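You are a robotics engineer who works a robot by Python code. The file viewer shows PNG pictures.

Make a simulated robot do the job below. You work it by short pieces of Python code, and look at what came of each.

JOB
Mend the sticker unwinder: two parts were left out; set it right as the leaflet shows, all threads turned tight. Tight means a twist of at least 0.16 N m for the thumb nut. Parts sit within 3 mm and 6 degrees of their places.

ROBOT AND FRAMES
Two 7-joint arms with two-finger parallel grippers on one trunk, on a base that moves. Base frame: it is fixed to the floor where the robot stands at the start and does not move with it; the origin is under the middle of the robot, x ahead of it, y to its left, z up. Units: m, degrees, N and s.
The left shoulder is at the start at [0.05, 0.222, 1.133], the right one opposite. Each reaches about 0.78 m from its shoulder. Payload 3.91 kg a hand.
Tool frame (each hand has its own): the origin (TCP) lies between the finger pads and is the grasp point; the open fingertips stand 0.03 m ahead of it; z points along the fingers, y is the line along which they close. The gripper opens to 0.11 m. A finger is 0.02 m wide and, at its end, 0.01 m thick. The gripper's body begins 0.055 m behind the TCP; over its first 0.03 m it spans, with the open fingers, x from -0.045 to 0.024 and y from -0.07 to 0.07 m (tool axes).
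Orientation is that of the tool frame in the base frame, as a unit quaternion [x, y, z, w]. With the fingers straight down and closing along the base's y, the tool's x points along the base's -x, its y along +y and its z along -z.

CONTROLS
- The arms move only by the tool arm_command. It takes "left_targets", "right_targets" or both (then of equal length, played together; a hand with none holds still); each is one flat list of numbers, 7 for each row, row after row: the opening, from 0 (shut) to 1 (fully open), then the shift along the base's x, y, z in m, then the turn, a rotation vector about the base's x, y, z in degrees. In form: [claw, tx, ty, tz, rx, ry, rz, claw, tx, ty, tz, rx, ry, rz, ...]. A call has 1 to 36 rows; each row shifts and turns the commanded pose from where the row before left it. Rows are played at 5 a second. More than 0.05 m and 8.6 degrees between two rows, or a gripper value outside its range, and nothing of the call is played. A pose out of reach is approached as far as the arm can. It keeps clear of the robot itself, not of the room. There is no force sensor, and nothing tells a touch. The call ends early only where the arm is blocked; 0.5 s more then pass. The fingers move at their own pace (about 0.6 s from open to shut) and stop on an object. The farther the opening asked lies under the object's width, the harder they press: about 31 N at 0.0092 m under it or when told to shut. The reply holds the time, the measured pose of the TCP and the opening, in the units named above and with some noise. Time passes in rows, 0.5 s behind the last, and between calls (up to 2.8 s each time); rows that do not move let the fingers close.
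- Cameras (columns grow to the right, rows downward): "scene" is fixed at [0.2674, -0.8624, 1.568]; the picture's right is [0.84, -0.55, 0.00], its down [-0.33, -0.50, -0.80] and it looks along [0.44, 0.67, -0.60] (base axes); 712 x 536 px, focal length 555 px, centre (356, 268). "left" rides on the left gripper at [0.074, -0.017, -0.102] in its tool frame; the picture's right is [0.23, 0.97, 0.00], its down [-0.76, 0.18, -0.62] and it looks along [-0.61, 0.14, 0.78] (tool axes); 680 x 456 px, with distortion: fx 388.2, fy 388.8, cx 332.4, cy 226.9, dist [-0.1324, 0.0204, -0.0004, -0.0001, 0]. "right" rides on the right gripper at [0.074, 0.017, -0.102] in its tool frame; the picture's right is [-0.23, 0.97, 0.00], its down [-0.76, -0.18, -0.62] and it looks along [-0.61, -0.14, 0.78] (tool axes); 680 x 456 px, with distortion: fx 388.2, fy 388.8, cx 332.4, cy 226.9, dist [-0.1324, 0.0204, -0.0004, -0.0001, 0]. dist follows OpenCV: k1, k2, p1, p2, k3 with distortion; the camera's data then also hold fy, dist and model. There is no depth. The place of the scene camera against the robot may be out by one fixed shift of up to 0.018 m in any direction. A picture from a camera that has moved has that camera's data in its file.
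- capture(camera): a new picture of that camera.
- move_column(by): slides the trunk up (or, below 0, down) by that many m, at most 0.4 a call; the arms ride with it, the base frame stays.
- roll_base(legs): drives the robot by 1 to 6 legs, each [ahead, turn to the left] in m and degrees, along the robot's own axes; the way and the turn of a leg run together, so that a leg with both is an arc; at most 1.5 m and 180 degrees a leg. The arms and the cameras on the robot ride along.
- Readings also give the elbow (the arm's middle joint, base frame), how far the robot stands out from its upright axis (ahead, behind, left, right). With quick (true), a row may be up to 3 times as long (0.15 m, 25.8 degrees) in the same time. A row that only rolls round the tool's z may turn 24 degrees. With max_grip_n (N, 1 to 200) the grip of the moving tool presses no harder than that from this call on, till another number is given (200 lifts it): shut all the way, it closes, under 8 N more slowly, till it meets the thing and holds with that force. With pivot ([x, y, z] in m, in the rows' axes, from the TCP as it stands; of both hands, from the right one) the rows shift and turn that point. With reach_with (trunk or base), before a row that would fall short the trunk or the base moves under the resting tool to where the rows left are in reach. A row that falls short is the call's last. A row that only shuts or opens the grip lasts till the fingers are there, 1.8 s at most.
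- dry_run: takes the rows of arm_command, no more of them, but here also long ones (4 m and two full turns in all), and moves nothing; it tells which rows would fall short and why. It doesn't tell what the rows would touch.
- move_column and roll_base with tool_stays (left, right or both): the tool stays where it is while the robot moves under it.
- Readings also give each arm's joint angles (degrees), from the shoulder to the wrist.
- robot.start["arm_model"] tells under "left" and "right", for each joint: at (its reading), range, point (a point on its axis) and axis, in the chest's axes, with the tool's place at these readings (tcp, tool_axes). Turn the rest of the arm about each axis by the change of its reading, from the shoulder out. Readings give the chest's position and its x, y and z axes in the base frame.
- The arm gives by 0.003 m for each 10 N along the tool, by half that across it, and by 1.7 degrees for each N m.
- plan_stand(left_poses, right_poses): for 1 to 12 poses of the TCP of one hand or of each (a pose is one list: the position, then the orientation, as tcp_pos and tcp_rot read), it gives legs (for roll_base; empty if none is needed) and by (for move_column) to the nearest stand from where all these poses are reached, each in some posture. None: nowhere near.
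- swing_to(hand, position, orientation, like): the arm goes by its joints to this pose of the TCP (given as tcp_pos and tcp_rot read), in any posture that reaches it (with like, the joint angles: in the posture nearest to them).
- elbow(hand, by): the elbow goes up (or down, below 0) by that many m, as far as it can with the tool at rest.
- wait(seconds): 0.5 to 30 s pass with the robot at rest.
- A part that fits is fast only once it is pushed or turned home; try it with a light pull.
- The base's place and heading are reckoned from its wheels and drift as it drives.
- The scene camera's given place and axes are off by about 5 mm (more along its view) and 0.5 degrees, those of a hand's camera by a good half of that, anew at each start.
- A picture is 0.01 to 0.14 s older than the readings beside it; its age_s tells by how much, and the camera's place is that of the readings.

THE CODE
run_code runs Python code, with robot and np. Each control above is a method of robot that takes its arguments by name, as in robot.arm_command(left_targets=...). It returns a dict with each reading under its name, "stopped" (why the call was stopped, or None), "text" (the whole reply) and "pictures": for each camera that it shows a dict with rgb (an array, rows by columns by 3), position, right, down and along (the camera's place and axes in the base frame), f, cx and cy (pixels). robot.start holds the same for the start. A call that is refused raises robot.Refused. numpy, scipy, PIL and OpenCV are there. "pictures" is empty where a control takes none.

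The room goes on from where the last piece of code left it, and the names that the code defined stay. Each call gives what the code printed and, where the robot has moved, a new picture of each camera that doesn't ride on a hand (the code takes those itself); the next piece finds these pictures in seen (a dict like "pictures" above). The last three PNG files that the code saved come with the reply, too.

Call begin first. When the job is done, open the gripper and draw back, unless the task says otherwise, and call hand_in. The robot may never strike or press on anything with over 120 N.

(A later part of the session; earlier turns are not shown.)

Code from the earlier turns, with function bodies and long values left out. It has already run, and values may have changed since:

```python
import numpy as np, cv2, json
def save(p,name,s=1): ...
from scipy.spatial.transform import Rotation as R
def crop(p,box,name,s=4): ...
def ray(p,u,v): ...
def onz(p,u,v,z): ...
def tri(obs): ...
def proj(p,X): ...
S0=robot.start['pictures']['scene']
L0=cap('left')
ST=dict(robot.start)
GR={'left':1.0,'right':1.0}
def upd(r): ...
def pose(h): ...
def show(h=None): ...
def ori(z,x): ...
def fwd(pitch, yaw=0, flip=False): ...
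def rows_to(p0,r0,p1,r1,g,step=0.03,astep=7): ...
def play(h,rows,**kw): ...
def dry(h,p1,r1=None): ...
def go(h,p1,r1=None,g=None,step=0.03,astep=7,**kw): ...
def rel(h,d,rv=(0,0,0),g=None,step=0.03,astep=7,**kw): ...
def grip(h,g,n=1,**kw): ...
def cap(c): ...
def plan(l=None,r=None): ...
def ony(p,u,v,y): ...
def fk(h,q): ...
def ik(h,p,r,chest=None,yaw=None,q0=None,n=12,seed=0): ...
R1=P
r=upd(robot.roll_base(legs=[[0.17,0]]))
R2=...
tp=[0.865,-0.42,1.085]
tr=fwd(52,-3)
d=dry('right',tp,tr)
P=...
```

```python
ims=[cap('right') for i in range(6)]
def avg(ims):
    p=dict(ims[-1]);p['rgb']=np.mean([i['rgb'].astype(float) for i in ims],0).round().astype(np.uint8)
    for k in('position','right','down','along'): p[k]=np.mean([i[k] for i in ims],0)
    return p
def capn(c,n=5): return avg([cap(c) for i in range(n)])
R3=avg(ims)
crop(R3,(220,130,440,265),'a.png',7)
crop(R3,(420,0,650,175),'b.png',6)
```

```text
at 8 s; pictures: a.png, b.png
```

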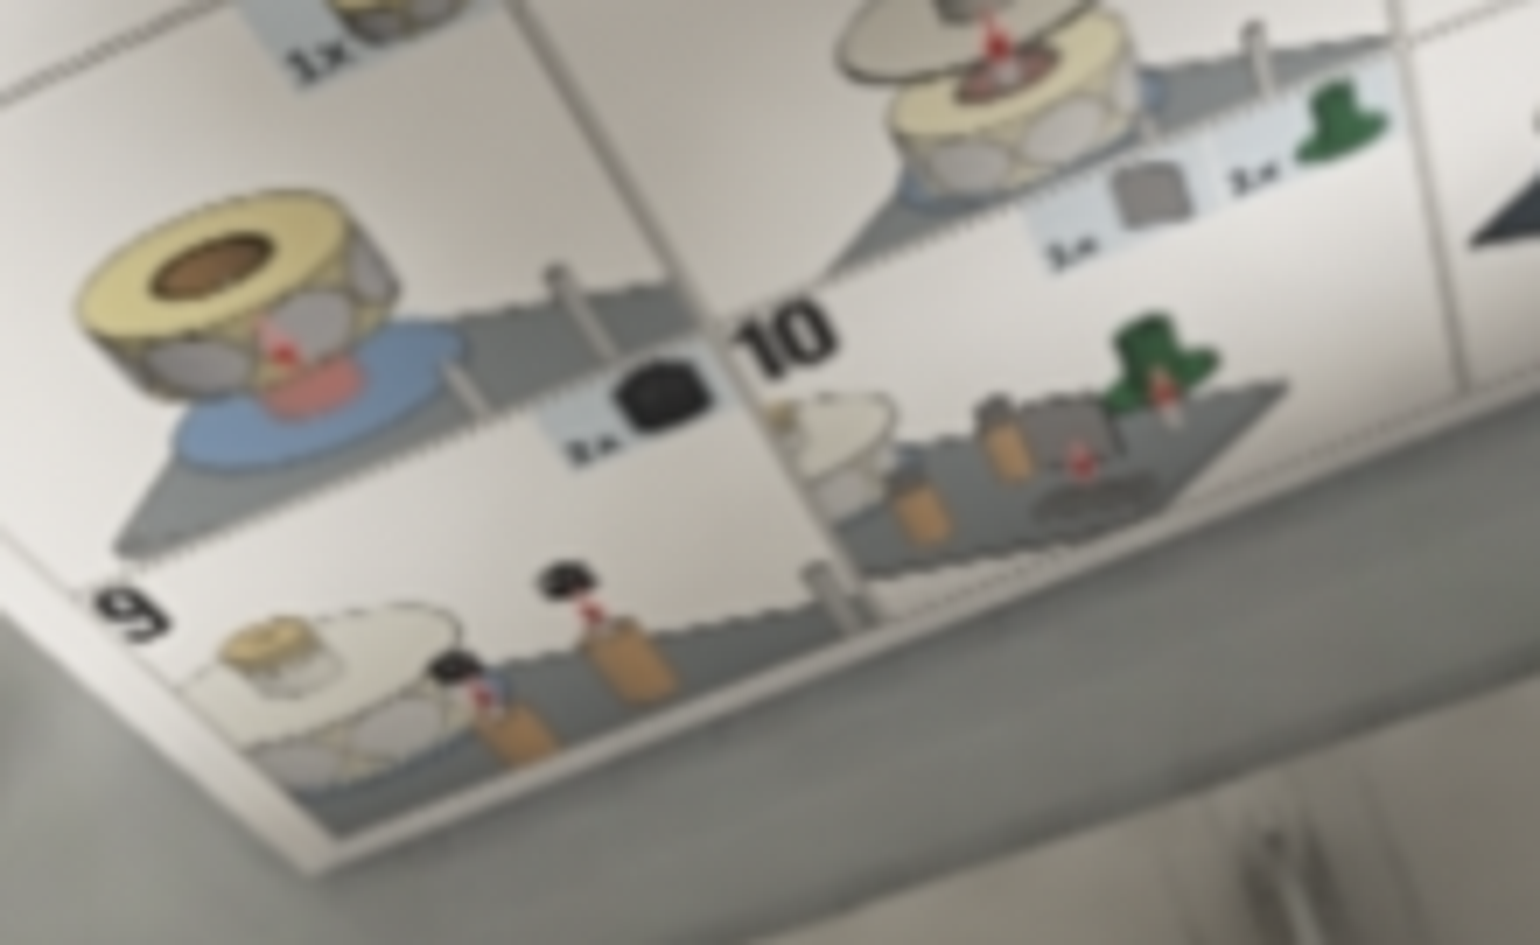

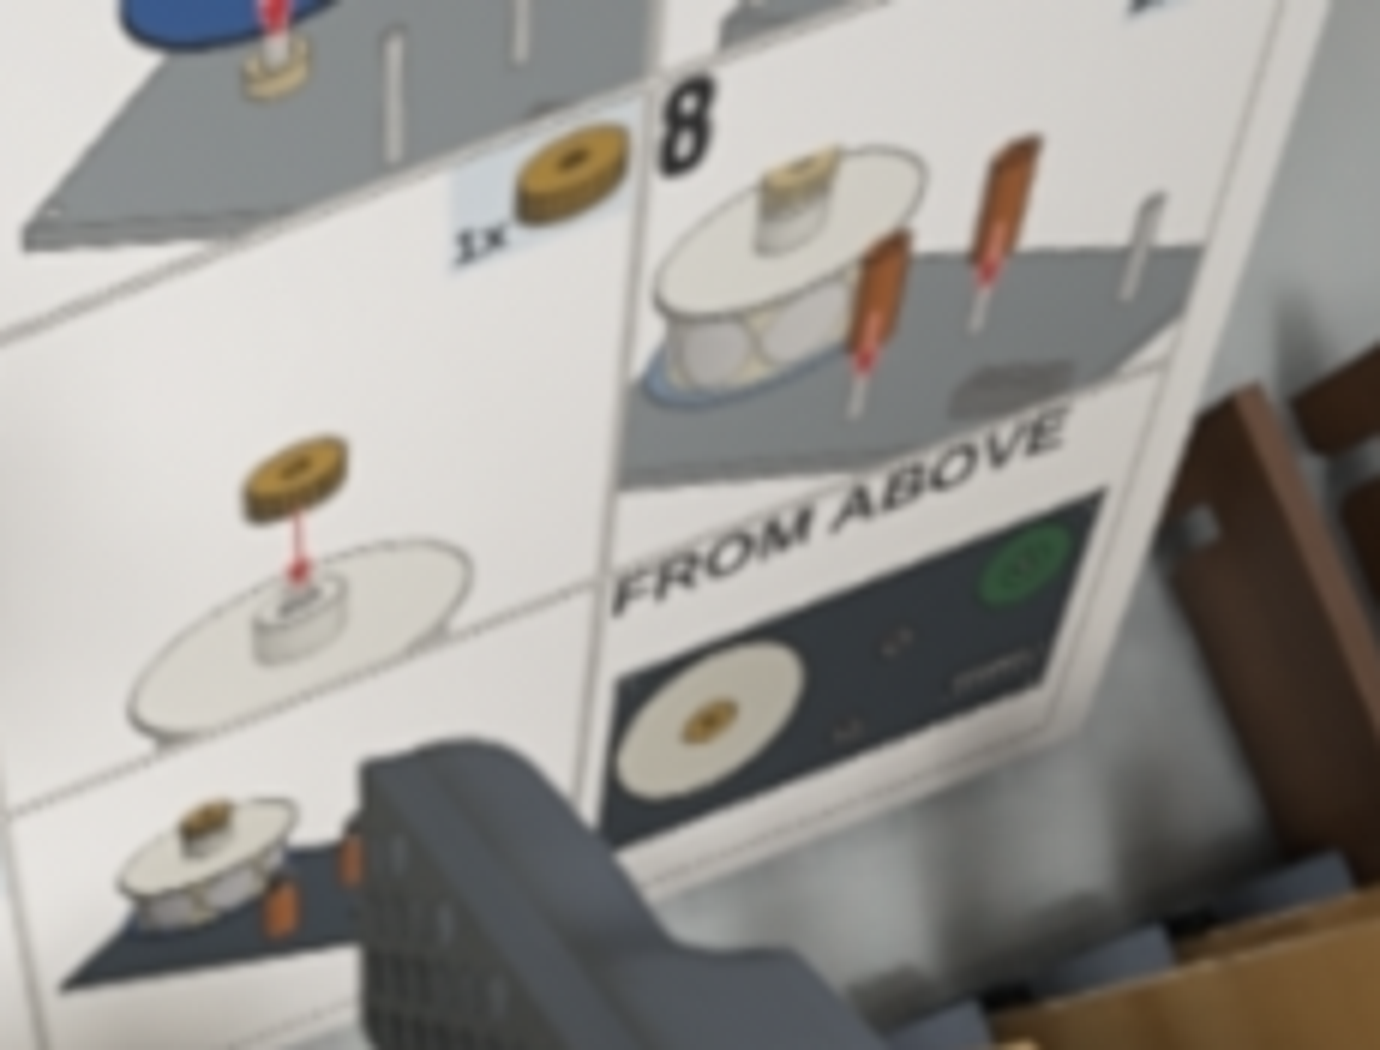

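```python
go('right',[0.86,-0.40,1.13],fwd(40,0))
tp=[0.87,-0.14,1.11];tr=fwd(45,10)
d=dry('right',tp,tr)
if 'every row' in d['text']:
    go('right',tp,tr);show('right')
    R4=capn('right',3);save(R4,'a.png',2.2)
    tp=[0.80,0.12,1.08];tr=fwd(45,25)
    d=dry('right',tp,tr)
    if 'every row' in d['text']:
        go('right',tp,tr);show('right')
        R5=capn('right',3);save(R5,'b.png',2.2)
L1=capn('left',3);save(L1,'c.png',2)
```

```text
every row is in reach
right p [ 0.871  -0.1407  1.109 ] z [ 0.698  0.124 -0.706] y [ 0.173 -0.985 -0.001] w 0.1102 q [107.6, 21.1, -102.1, 56.4, -94.6, 53.9, 30.7] elb [0.4898, -0.3096, 1.2165]
every row is in reach
right p [0.8008 0.1212 1.0811] z [ 0.642  0.291 -0.709] y [ 0.418 -0.908  0.006] w 0.1102 q [106.0, -7.9, -101.7, 48.8, -95.9, 53.0, 39.5] elb [0.5011, -0.1586, 1.2063]
at 14 s; pictures: scene, a.png, b.png, c.png
```

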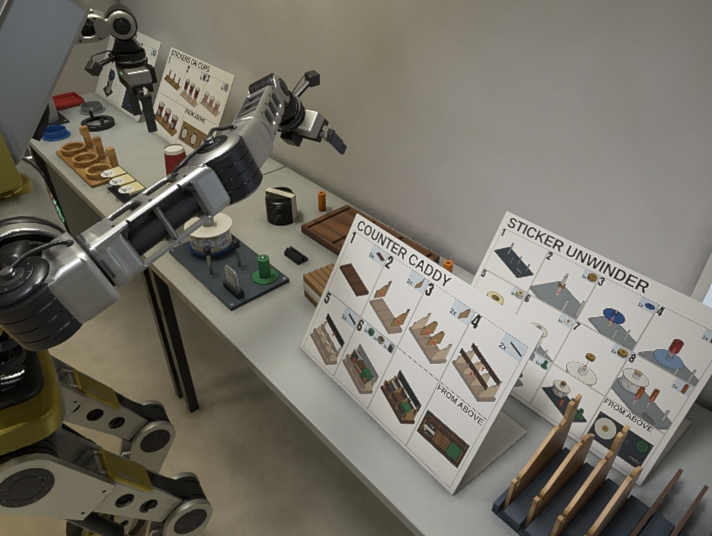

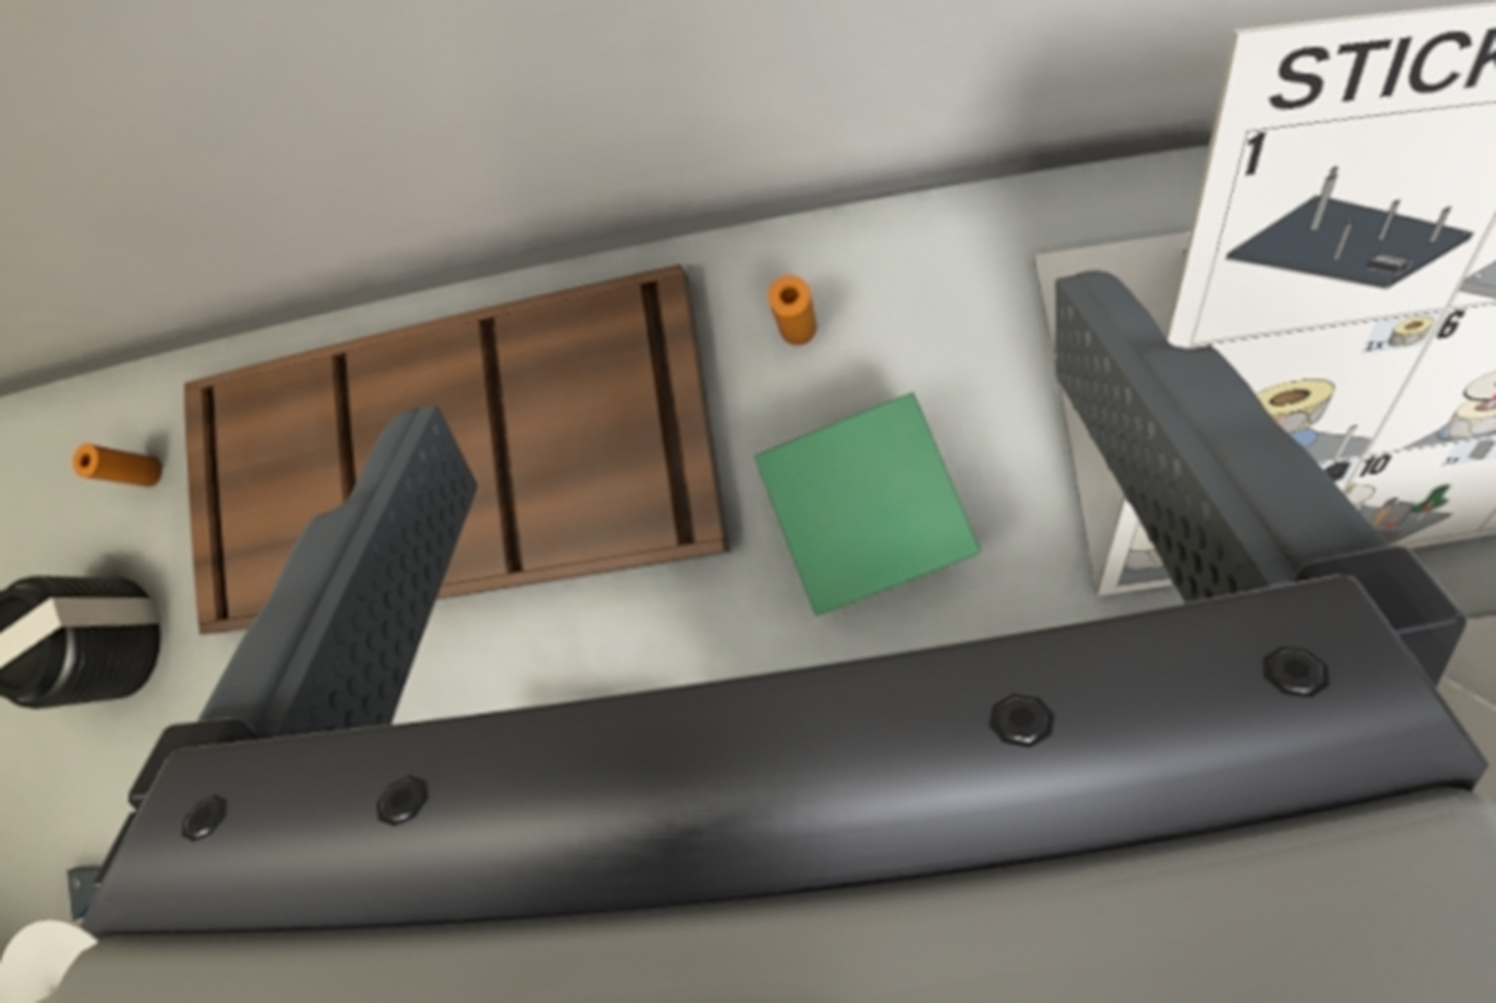

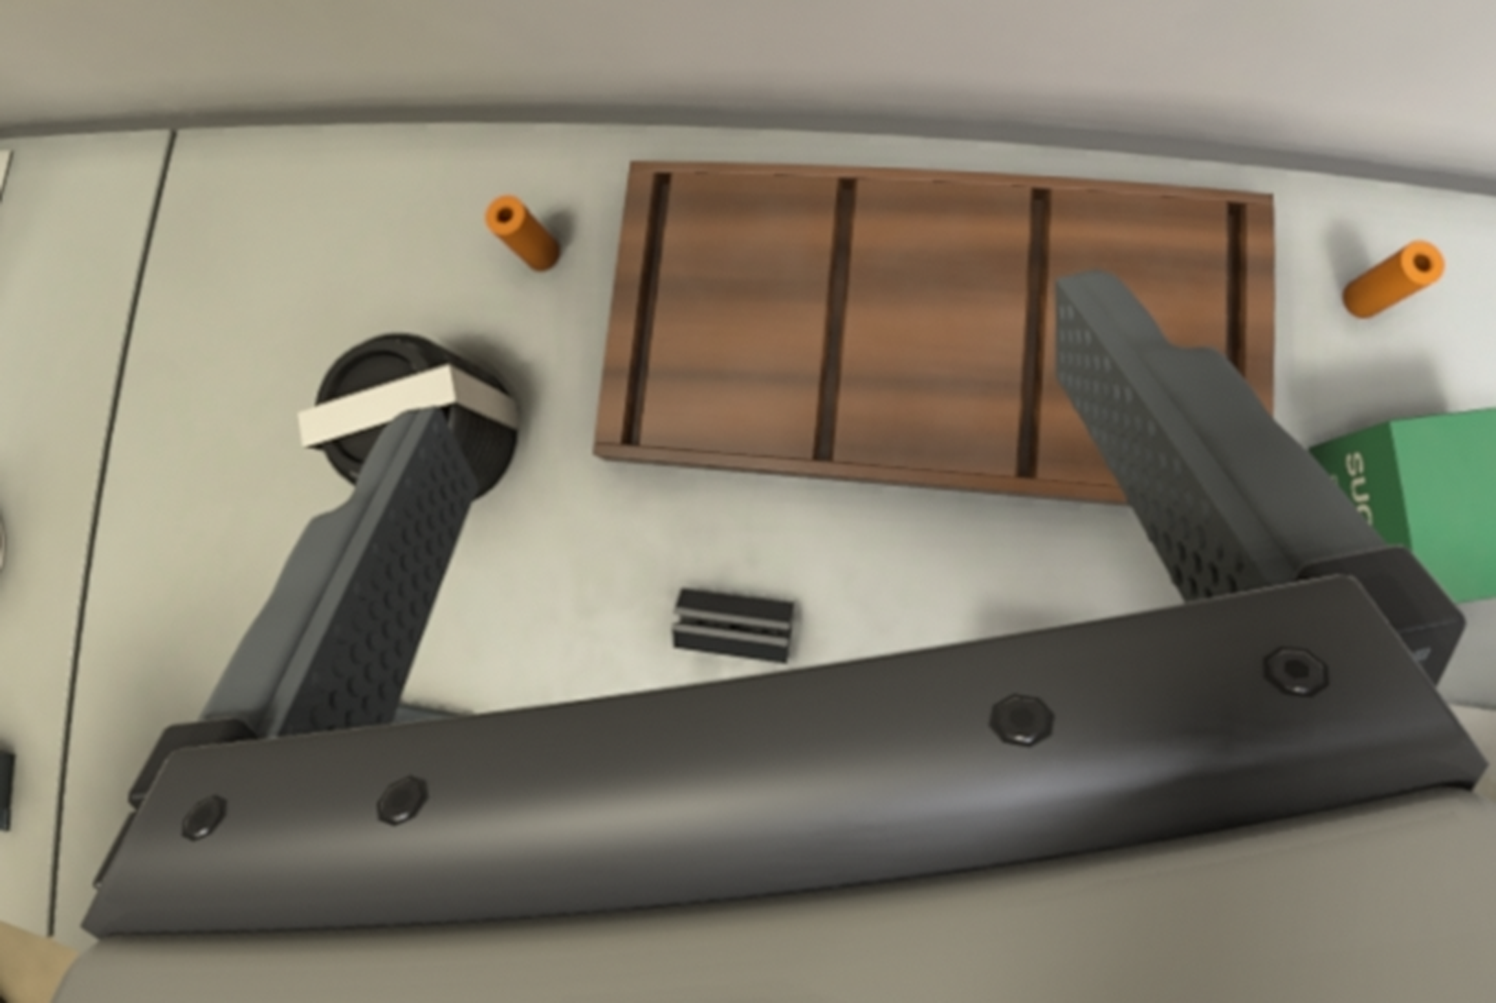

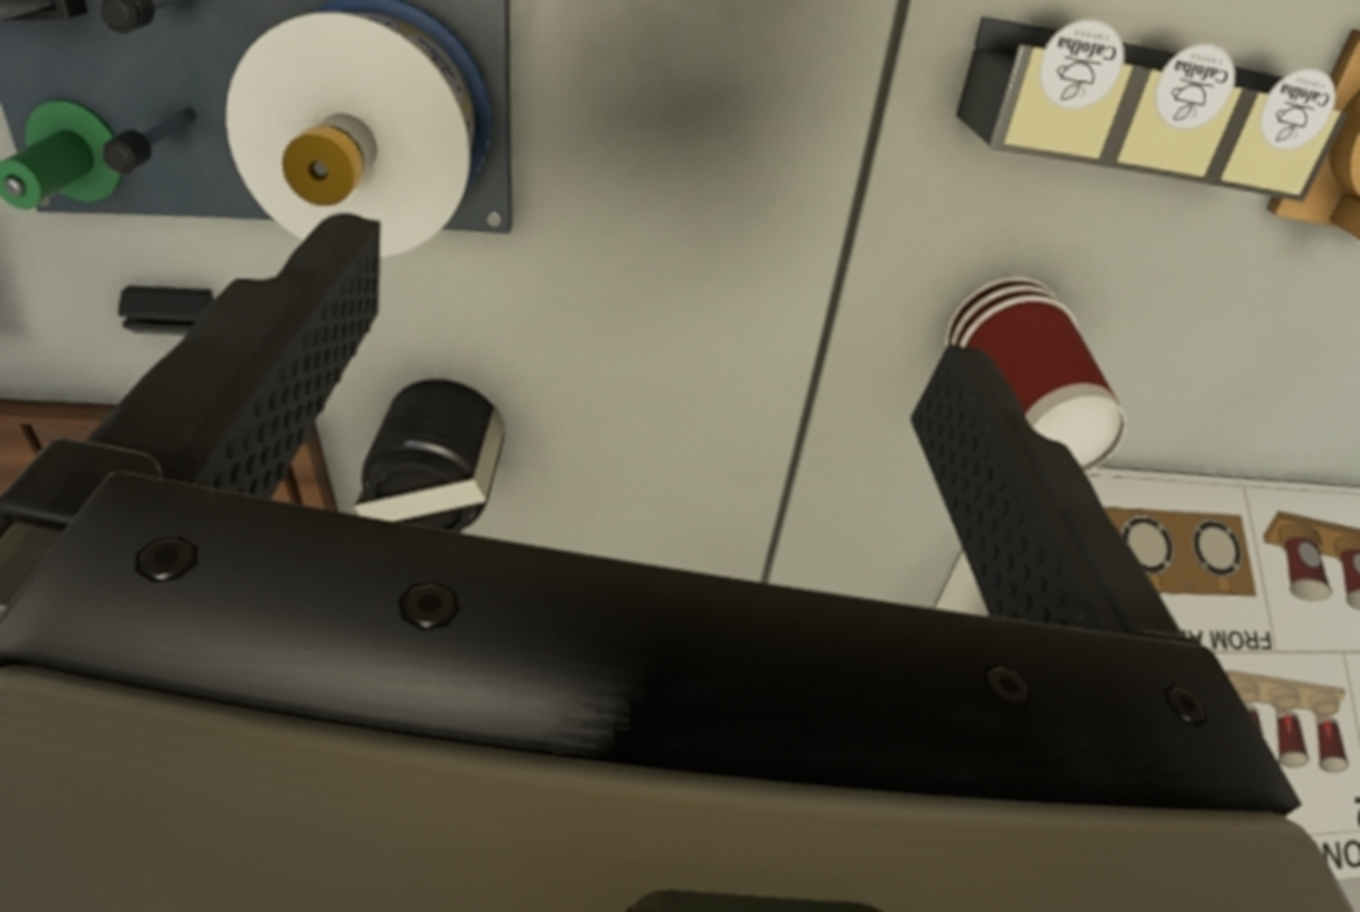

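```python
k=2.2
print('r1 top',tri([(R4,85/k,461/k),(R5,505/k,214/k),(R1,89/2,340/2)]))
print('r2 top',tri([(R4,789/k,295/k),(R5,1422/k,262/k),(R3,219/k,360/k),(R1,474/2,162/2)]))
print('r1 bot',tri([(R4,146/k,470/k),(R5,542/k,253/k)]))
print('r2 bot',tri([(R4,798/k,327/k),(R5,1362/k,299/k),(R3,281/k,371/k)]))
print('box',tri([(R4,755/k,457/k),(R5,1391/k,422/k),(R3,205/k,522/k)]),tri([(R4,913/k,393/k),(R3,314/k,432/k)]))
print('box corners',[onz(R4,u/k,v/k,0.82) for u,v in [(755,457),(913,393),(979,551),(817,615)]])
print('tray',tri([(R4,682/k,266/k),(R5,1273/k,195/k)]),tri([(R4,185/k,383/k),(R5,631/k,161/k)]),tri([(R4,199/k,630/k),(R5,594/k,455/k)]))
print('lid band',tri([(R4,52/k,599/k),(R5,449/k,366/k)]))
print('back edge',[onz(R5,u/k,v/k,0.76) for u,v in [(175,130),(700,127),(1400,180)]])
print('st tl',tri([(R4,1237/k,31/k),(R3,110/k,138/k),(R2,329/k,407/k)]),'bl',tri([(R4,1100/k,594/k),(R3,583/k,560/k)]))
print('cap1',tri([(L1,125/2,12/2),(S0,160+282/6,170+470/6),(L0,125/1.5,250/1.5)]))
print('cap2',tri([(L1,124/2,152/2),(S0,160+456/6,170+428/6)]))
```

```text
r1 top (array([0.9241, 0.3176, 0.8174]), [0.0004, 0.0011, 0.0014])
r2 top (array([ 1.0017, -0.1223,  0.8152]), [0.0006, 0.0018, 0.0007, 0.0021])
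r1 bot (array([0.9237, 0.3183, 0.7661]), [0.0015, 0.0015])
r2 bot (array([ 1.0011, -0.122 ,  0.7604]), [0.0009, 0.0013, 0.0004])
box (array([ 0.915 , -0.1079,  0.8334]), [0.0011, 0.0007, 0.0004]) (array([ 0.945 , -0.1827,  0.8306]), [0.0012, 0.0012])
box corners [array([ 0.9181, -0.1057,  0.82  ]), array([ 0.9486, -0.1832,  0.82  ]), array([ 0.8718, -0.2133,  0.82  ]), array([ 0.841 , -0.1364,  0.82  ])]
tray (array([ 1.0336, -0.0581,  0.7811]), [0.0005, 0.0005]) (array([0.979 , 0.2751, 0.7824]), [0.0007, 0.0007]) (array([0.8188, 0.248 , 0.7845]), [0.002, 0.002])
lid band (array([0.8375, 0.31  , 0.8409]), [0.0006, 0.0006])
back edge [array([0.9633, 0.6198, 0.76  ]), array([1.0161, 0.2499, 0.76  ]), array([ 1.073 , -0.1339,  0.76  ])]
st tl (array([ 0.9999, -0.2622,  1.0222]), [0.0007, 0.001, 0.0003]) bl (array([ 0.8501, -0.284 ,  0.7639]), [0.001, 0.001])
cap1 (array([0.5507, 0.1962, 0.8378]), [0.0034, 0.0023, 0.0014])
cap2 (array([0.6179, 0.1876, 0.8361]), [0.0028, 0.0028])
at 14 s; pictures: none, as the robot has not moved
```

```python
tp=np.array([0.54,0.03,0.95]);tr=fwd(10,70)
print(ik('right',tp,tr,q0=ST['right_joint angles'])[:3])
mid=[0.60,0.05,1.08]
d=dry('right',mid,fwd(25,55))
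if 'every row' in d['text']:
    go('right',mid,fwd(25,55));show('right')
    d=dry('right',tp,tr)
    if 'every row' in d['text']:
        go('right',tp,tr);show('right')
    R6=capn('right',3);save(R6,'a.png',2.2)
```

```text
[(0.729034429985463, array([  23.,   35.,  -48.,  125., -119.,   30.,  -18.]), array([ 0.329, -0.382,  0.905])), (0.7290419521423448, array([  22.,   34.,  -46.,  125., -118.,   31.,  -19.]), array([ 0.325, -0.377,  0.9  ])), (0.7290571394971147, array([  19.,   32.,  -43.,  125., -117.,   34.,  -22.]), array([ 0.317, -0.368,  0.891]))]
every row is in reach
right p [0.5995 0.0493 1.081 ] z [ 0.518  0.744 -0.423] y [ 0.82  -0.572 -0.001] w 0.1102 q [107.0, 34.8, -101.7, 123.4, -137.2, 33.7, 67.4] elb [0.4642, -0.3753, 1.2039]
every row is in reach
right p [0.541  0.0291 0.9506] z [ 0.33   0.928 -0.171] y [ 0.942 -0.335  0.   ] w 0.1102 q [54.7, 46.6, -83.7, 124.3, -164.5, 9.9, 44.3] elb [0.3984, -0.426, 1.0067]
at 18 s; pictures: scene, a.png
```

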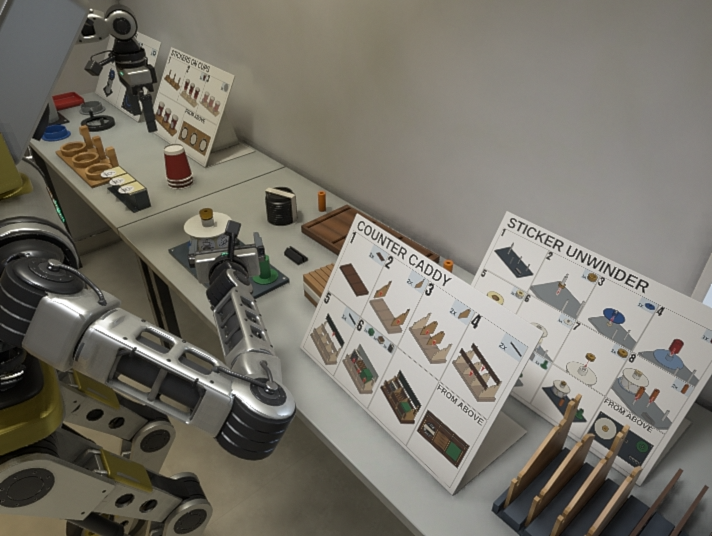

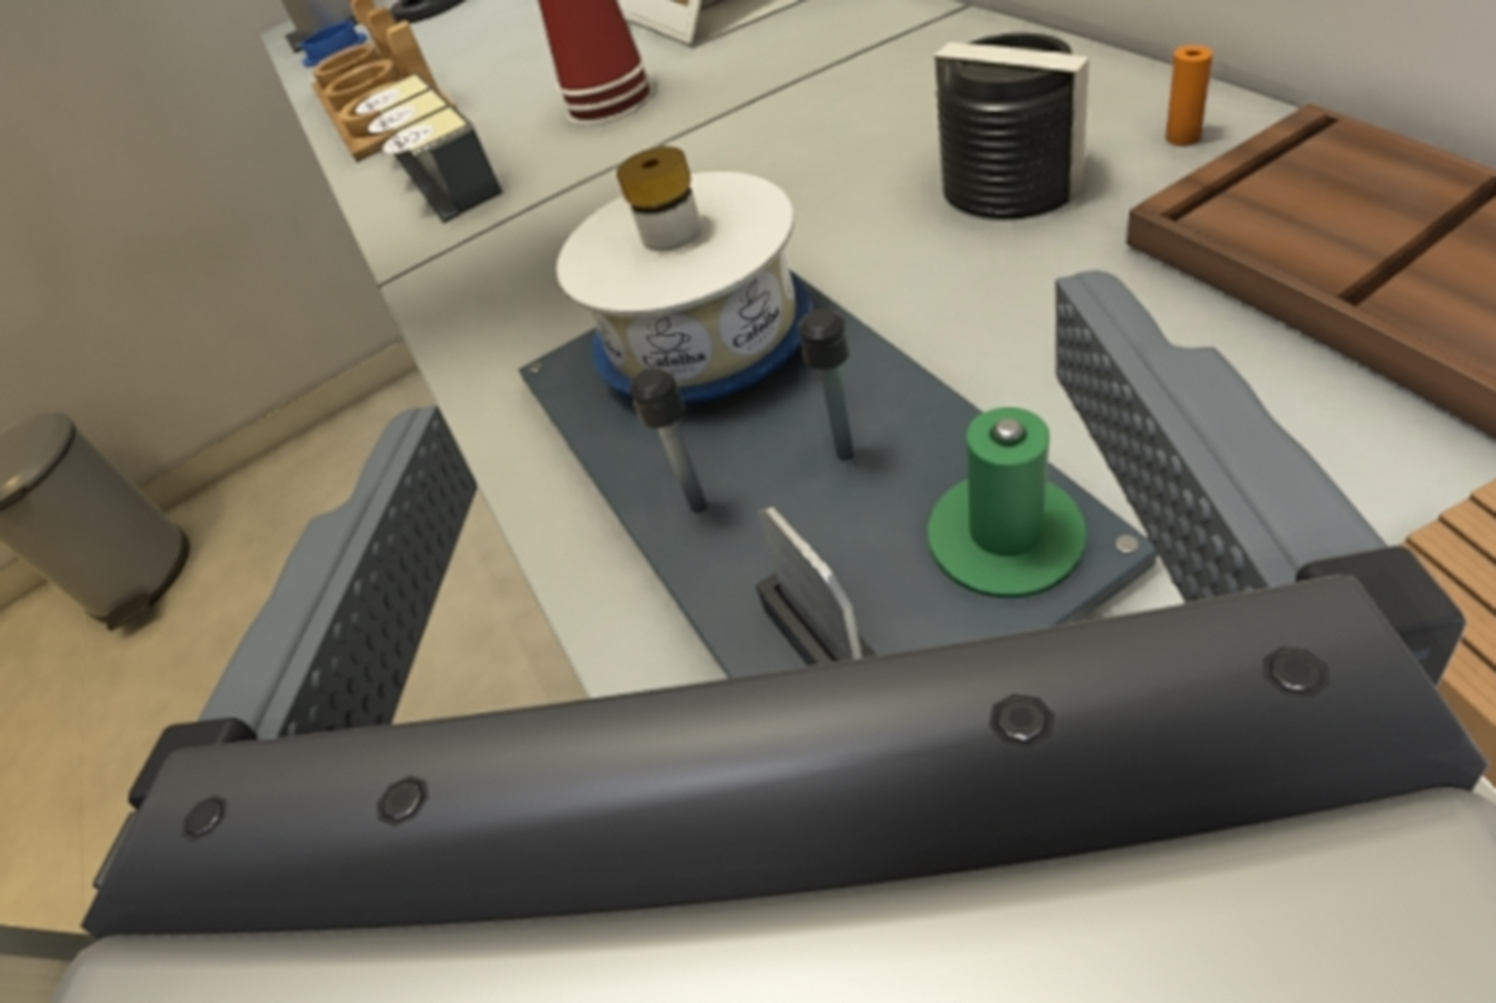

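```python
p,r=pose('left')
r1=R.from_euler('z',-120,degrees=True)*r
d=dry('left',[0.53,0.42,1.09],r1)
if 'every row' in d['text']:
    go('left',[0.53,0.42,1.09],r1,astep=8);show('left')
    L2=capn('left',2);save(L2,'a.png',2)
    print(L2['along'])
```

```text
every row is in reach
left p [0.5314 0.42   1.0902] z [-0.003  0.001 -1.   ] y [ 0.866 -0.5   -0.003] w 0.1103 q [-12.5, 110.1, 26.0, 101.8, 111.9, -97.8, -100.1] elb [0.254, 0.4992, 1.2336]
[-0.1819 -0.5954 -0.7826]
at 22 s; pictures: scene, a.png
```

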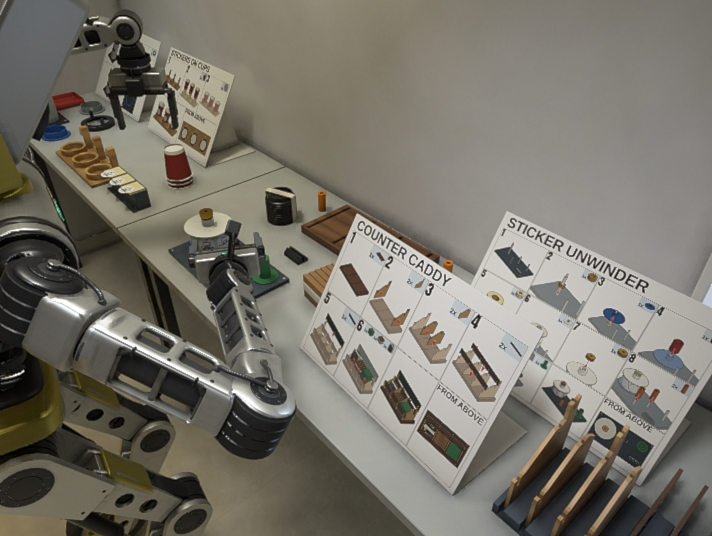

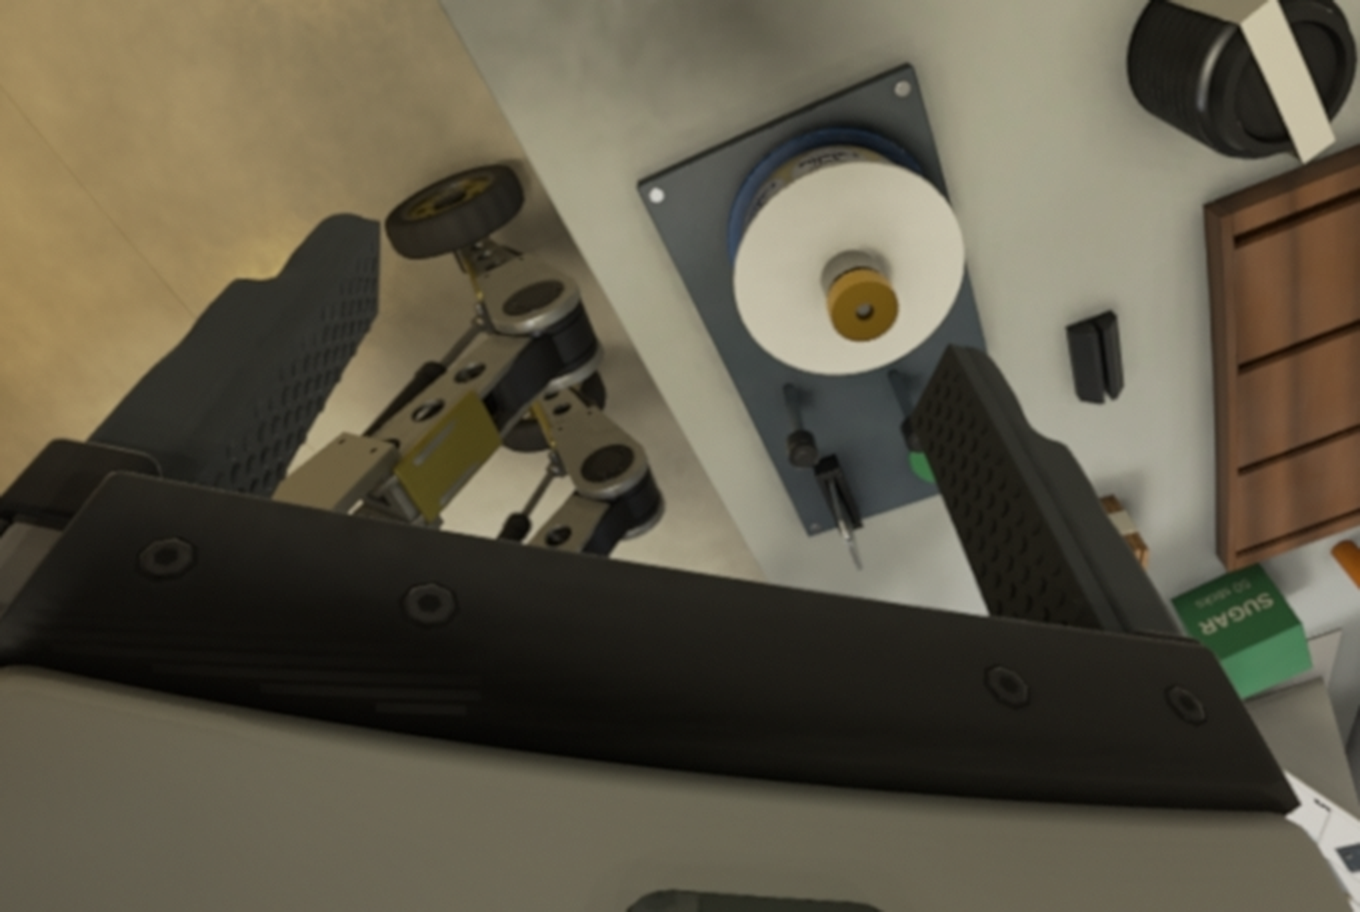

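```python
r1=fwd(50,-115,True)
d=dry('left',[0.47,0.40,1.10],r1)
if 'every row' in d['text']:
    go('left',[0.47,0.40,1.10],r1,astep=8);show('left')
    L3=capn('left',2)
    im=L3['rgb'].copy()
    for y in (0.0,):
      for x in np.arange(0.17,0.58,0.1):
        pts=proj(L3,[[x,y,z] for z in np.arange(0.3,1.05,0.1)])
        for q in pts: cv2.circle(im,tuple(int(a) for a in q),2,(255,0,0),-1)
        cv2.putText(im,'%.2f'%x,tuple(int(a) for a in pts[4]),0,0.35,(0,255,255),1)
    save({'rgb':im},'a.png',2)
```

```text
every row is in reach
left p [0.4686 0.4018 1.1005] z [-0.263 -0.585 -0.767] y [ 0.91  -0.415  0.004] w 0.1103 q [-9.5, 97.0, 24.4, 92.1, 139.0, -113.6, -95.7] elb [0.2392, 0.5171, 1.1692]
at 23 s; pictures: scene, a.png
```

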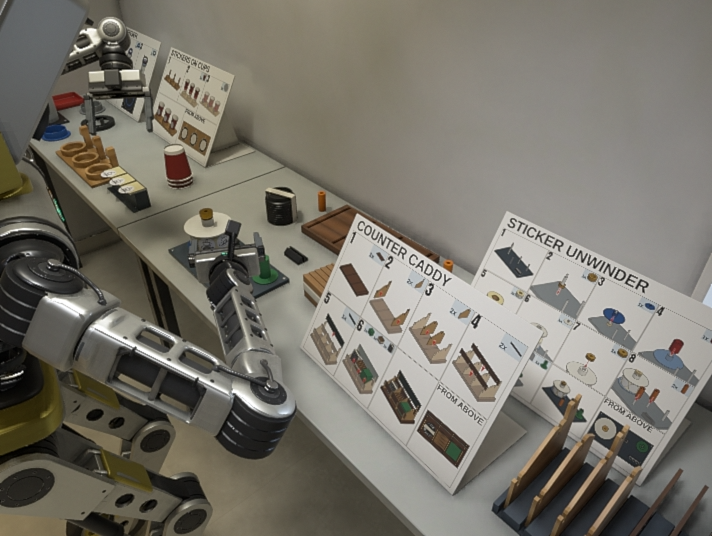

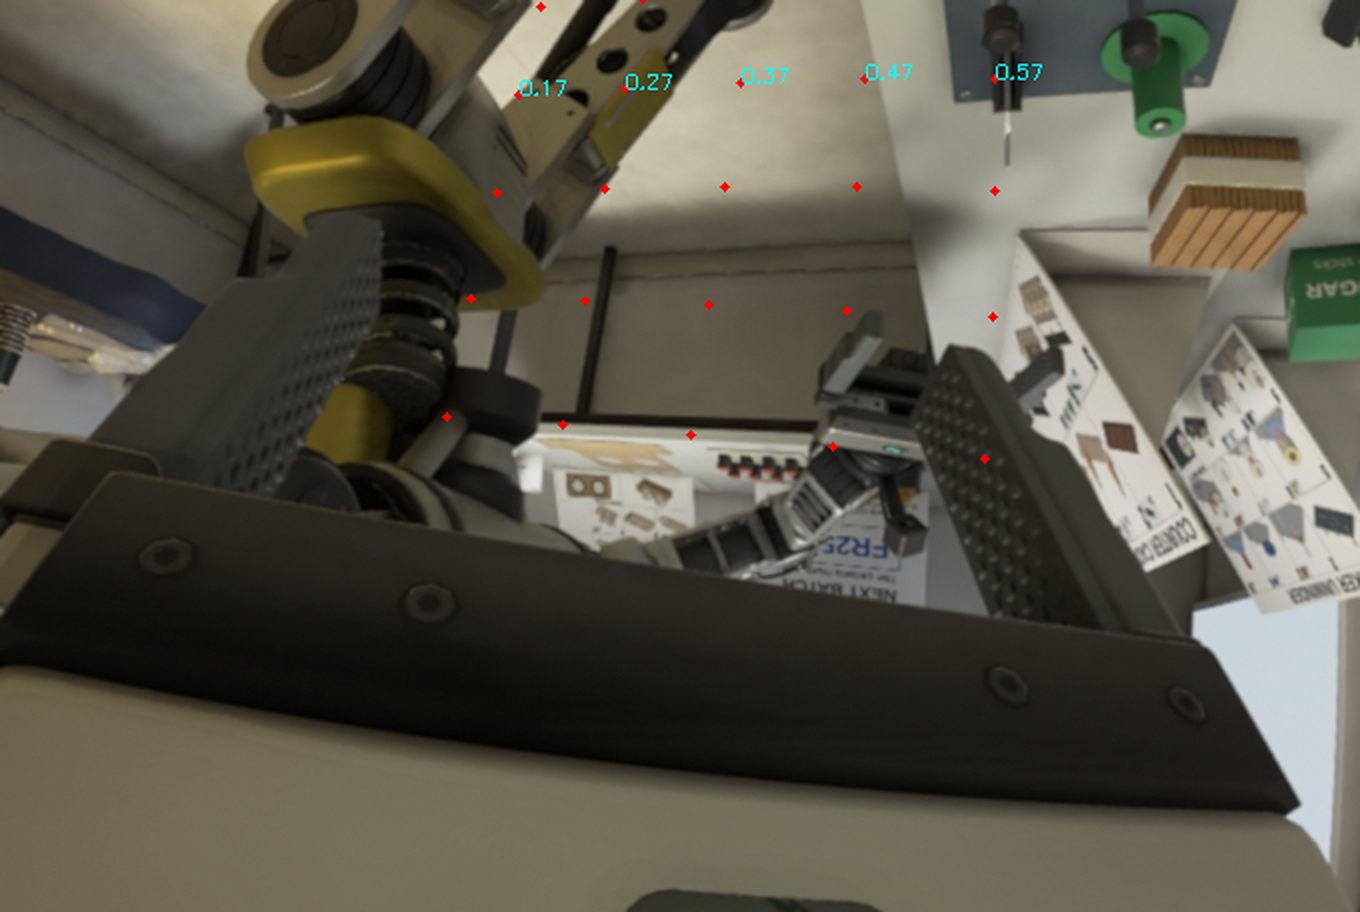

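```python
RO1=np.array([0.924,0.318,0.805]);RO2=np.array([1.0015,-0.122,0.805])
def tcp_for(g,r,off=0.02): return np.array(g)-off*r.as_matrix()[:,2]
for ch,yw in [([0.35,-0.08,1.133],0),([0.35,-0.08,1.06],0),([0.36,-0.12,1.06],0)]:
    for g,r in [(RO2,fwd(62,-30)),(RO2+[0,0,0.1],fwd(62,-30)),(RO1,fwd(70,10)),(RO1+[0,0,0.12],fwd(70,10)),([0.70,0.45,0.805],fwd(70,40)),([0.64,0.45,0.805],fwd(62,40))]:
        print(ch,g,ik('left',tcp_for(g,r),r,ch,yw,n=5)[:1])
go('right',[0.52,-0.03,1.10],fwd(25,60));show('right')
d=dry('right',[0.46,-0.20,1.16],fwd(45,35))
if 'every row' in d['text']: go('right',[0.46,-0.20,1.16],fwd(45,35));show('right')
```

```text
[0.35, -0.08, 1.133] [ 1.0015 -0.122   0.805 ] [(0.8192426326232687, array([  75.,   -8.,  -91.,   29., -103.,   50.,   10.]), array([0.682, 0.083, 1.056]))]
[0.35, -0.08, 1.133] [ 1.0015 -0.122   0.905 ] [(0.7504935440890929, array([  85.,   -2.,  -90.,   42., -101.,   59.,   16.]), array([0.696, 0.113, 1.109]))]
[0.35, -0.08, 1.133] [0.924 0.318 0.805] [(0.6588434500684328, array([  71.,   54.,  -85.,   71., -108.,   59.,   32.]), array([0.581, 0.371, 1.072]))]
[0.35, -0.08, 1.133] [0.924 0.318 0.925] [(0.6280345094514509, array([  87.,   58.,  -88.,   77., -102.,   72.,   31.]), array([0.575, 0.383, 1.125]))]
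[0.35, -0.08, 1.133] [0.7, 0.45, 0.805] [(0.6886122782129573, array([  -1.,  101.,  -35.,  107., -113.,   43.,   69.]), array([0.417, 0.437, 1.177]))]
[0.35, -0.08, 1.133] [0.64, 0.45, 0.805] [(0.8355455866658965, array([  68.,  108., -104.,  120., -137.,   44.,   78.]), array([0.332, 0.432, 1.156]))]
[0.35, -0.08, 1.06] [ 1.0015 -0.122   0.805 ] [(0.7597345189661379, array([  83.,   -3.,  -91.,   40., -102.,   57.,   16.]), array([0.694, 0.109, 1.022]))]
[0.35, -0.08, 1.06] [ 1.0015 -0.122   0.905 ] [(0.7478981763404322, array([ 93.,  -2., -90.,  43., -95.,  65.,  16.]), array([0.696, 0.114, 1.077]))]
[0.35, -0.08, 1.06] [0.924 0.318 0.805] [(0.6376585679867679, array([  80.,   57.,  -86.,   76., -105.,   67.,   32.]), array([0.576, 0.381, 1.031]))]
[0.35, -0.08, 1.06] [0.924 0.318 0.925] [(0.6907145628437783, array([ 99.,  57., -91.,  76., -97.,  79.,  30.]), array([0.577, 0.381, 1.087]))]
[0.35, -0.08, 1.06] [0.7, 0.45, 0.805] [(0.6226264996880403, array([  17.,  108.,  -43.,  111., -102.,   50.,   62.]), array([0.392, 0.43 , 1.138]))]
[0.35, -0.08, 1.06] [0.64, 0.45, 0.805] [(0.7450126201866558, array([  41.,  117.,  -73.,  126., -122.,   43.,   74.]), array([0.327, 0.416, 1.152]))]
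[0.36, -0.12, 1.06] [ 1.0015 -0.122   0.805 ] [(0.6399333966153844, array([  83.,    8.,  -91.,   54., -104.,   57.,   20.]), array([0.705, 0.122, 1.022]))]
[0.36, -0.12, 1.06] [ 1.0015 -0.122   0.905 ] [(0.6311616733457048, array([ 94.,   8., -91.,  56., -96.,  65.,  19.]), array([0.707, 0.126, 1.079]))]
[0.36, -0.12, 1.06] [0.924 0.318 0.805] [(0.6269552933745219, array([  79.,   61.,  -84.,   74., -103.,   67.,   25.]), array([0.57 , 0.352, 1.03 ]))]
[0.36, -0.12, 1.06] [0.924 0.318 0.925] [(0.6995574572041934, array([ 96.,  61., -87.,  74., -97.,  80.,  23.]), array([0.572, 0.352, 1.078]))]
[0.36, -0.12, 1.06] [0.7, 0.45, 0.805] [(0.5869256959437898, array([ 21., 109., -49., 105., -96.,  46.,  52.]), array([0.393, 0.389, 1.142]))]
[0.36, -0.12, 1.06] [0.64, 0.45, 0.805] [(0.7037733696371059, array([  45.,  118.,  -77.,  119., -115.,   38.,   63.]), array([0.326, 0.373, 1.152]))]
right p [ 0.5208 -0.0304  1.0979] z [ 0.455  0.783 -0.425] y [ 0.865 -0.501  0.002] w 0.1102 q [82.1, 56.3, -70.2, 143.0, -117.6, 45.1, 39.0] elb [0.3978, -0.4563, 1.1173]
right hand would fall short: row 1, 2, 3, 4 (row 1: joint 4 at its end (1 is at the shoulder); short by 0.037 m and 6.0 degrees; the last pose is in reach with the trunk moved by -0.05 m; with reach_with the robot looks for a place from which the rows are in reach)
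at 25 s; pictures: scene
```

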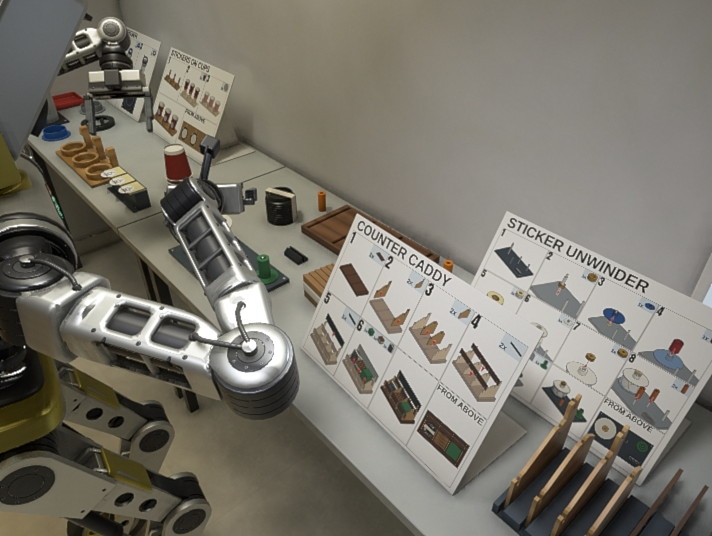

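```python
def safe(h,p,r=None,**kw):
    p0,r0=pose(h); r=r0 if r is None else r
    rows=rows_to(p0,r0,p,r,GR[h],0.048,8.4)
    t=robot.dry_run(**{h+'_targets':[float(x) for row in rows for x in row]})['text']
    if 'every row' not in t:
        raise RuntimeError(t)
    x=go(h,p,r,**kw)
    if x.get('stopped'): raise RuntimeError(x['text'])
    return x
safe('right',[0.56,-0.08,1.15],fwd(45,50))
safe('right',[0.51,-0.22,1.17],fwd(60,30));show('right')
tp=np.array([0.58,0.32,1.03]);tr=fwd(65,-10)
s=ik('left',tp,tr);print(s[:3])
s=[x for x in s if x[1][4]<0]
r=upd(robot.swing_to(hand='left',position=tp.tolist(),orientation=tr.as_quat().tolist(),like=s[0][1].tolist()));show('left')
L4=capn('left',2);save(L4,'a.png',2)
```

```text
right p [ 0.5097 -0.2206  1.1699] z [ 0.432  0.252 -0.866] y [ 0.502 -0.865 -0.001] w 0.1102 q [110.1, 69.4, -63.2, 127.9, -71.6, 95.0, 34.6] elb [0.3289, -0.4957, 1.1838]
[(0.7109682478271968, array([-15., 113.,  18., 123., -84.,  58.,  33.]), array([0.265, 0.495, 1.246])), (0.7109682480476638, array([-15., 113.,  18., 123., -84.,  58.,  33.]), array([0.265, 0.495, 1.246])), (0.7109682492610234, array([-15., 113.,  18., 123., -84.,  58.,  33.]), array([0.265, 0.495, 1.246]))]
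left p [0.5816 0.3204 1.0301] z [ 0.413 -0.073 -0.908] y [-0.17  -0.985  0.001] w 0.1103 q [-14.5, 113.9, 16.7, 123.2, -83.3, 56.7, 32.9] elb [0.2647, 0.4918, 1.2525]
at 34 s; pictures: scene, a.png
```

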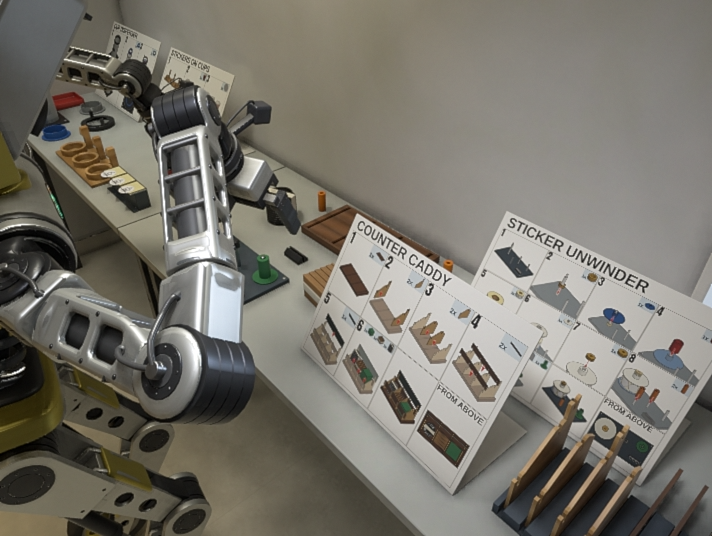

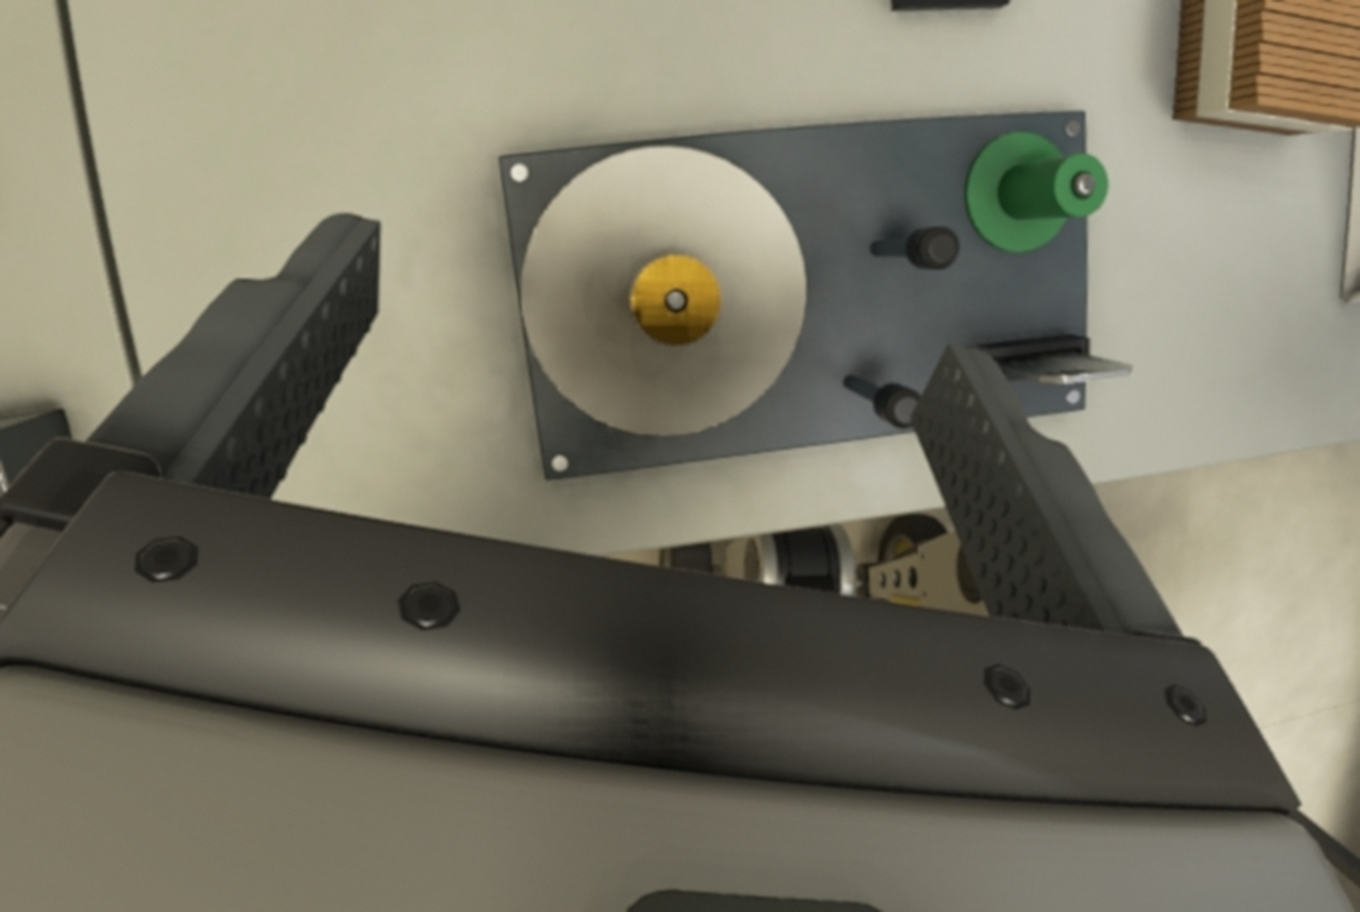

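```python
safe('left',[0.57,0.33,1.08])
r=upd(robot.roll_base(legs=[[0,33],[-0.18,0],[0,-33],[0.26,0]]));print(r['text'])
L5=capn('left',2);save(L5,'a.png',1.6)
R7=capn('right',2);save(R7,'b.png',1.6)
```

```text
clock: 40.9
left_tcp_pos: [0.6712, 0.2315, 1.0818]
left_tcp_rot: [0.972, -0.086, 0.216, 0.02]
left_width: 0.1103
left_joint angles: [-4.3, 112.1, 17.2, 121.5, -76.1, 66.0, 27.8]
left_elbow: [0.3486, 0.4, 1.2542]
right_tcp_pos: [0.6115, -0.3166, 1.1702]
right_tcp_rot: [0.933, 0.251, 0.25, -0.066]
right_width: 0.1102
right_joint angles: [109.6, 69.8, -63.4, 128.5, -72.0, 94.5, 34.6]
right_elbow: [0.4336, -0.5904, 1.1863]
trunk travel left (down, up): [-0.379, 0.103]
robot x, y, heading: [0.2674, -0.0978, 0.1]
stands out: [0.447, 0.293, 0.568, 0.562]
chest position: [0.27, -0.0971, 1.1374]
chest axes: [[1.0, 0.0018, 0.0001], [-0.0018, 1.0, 0.0], [-0.0001, 0.0, 1.0]]
at 41 s; pictures: scene, a.png, b.png
```

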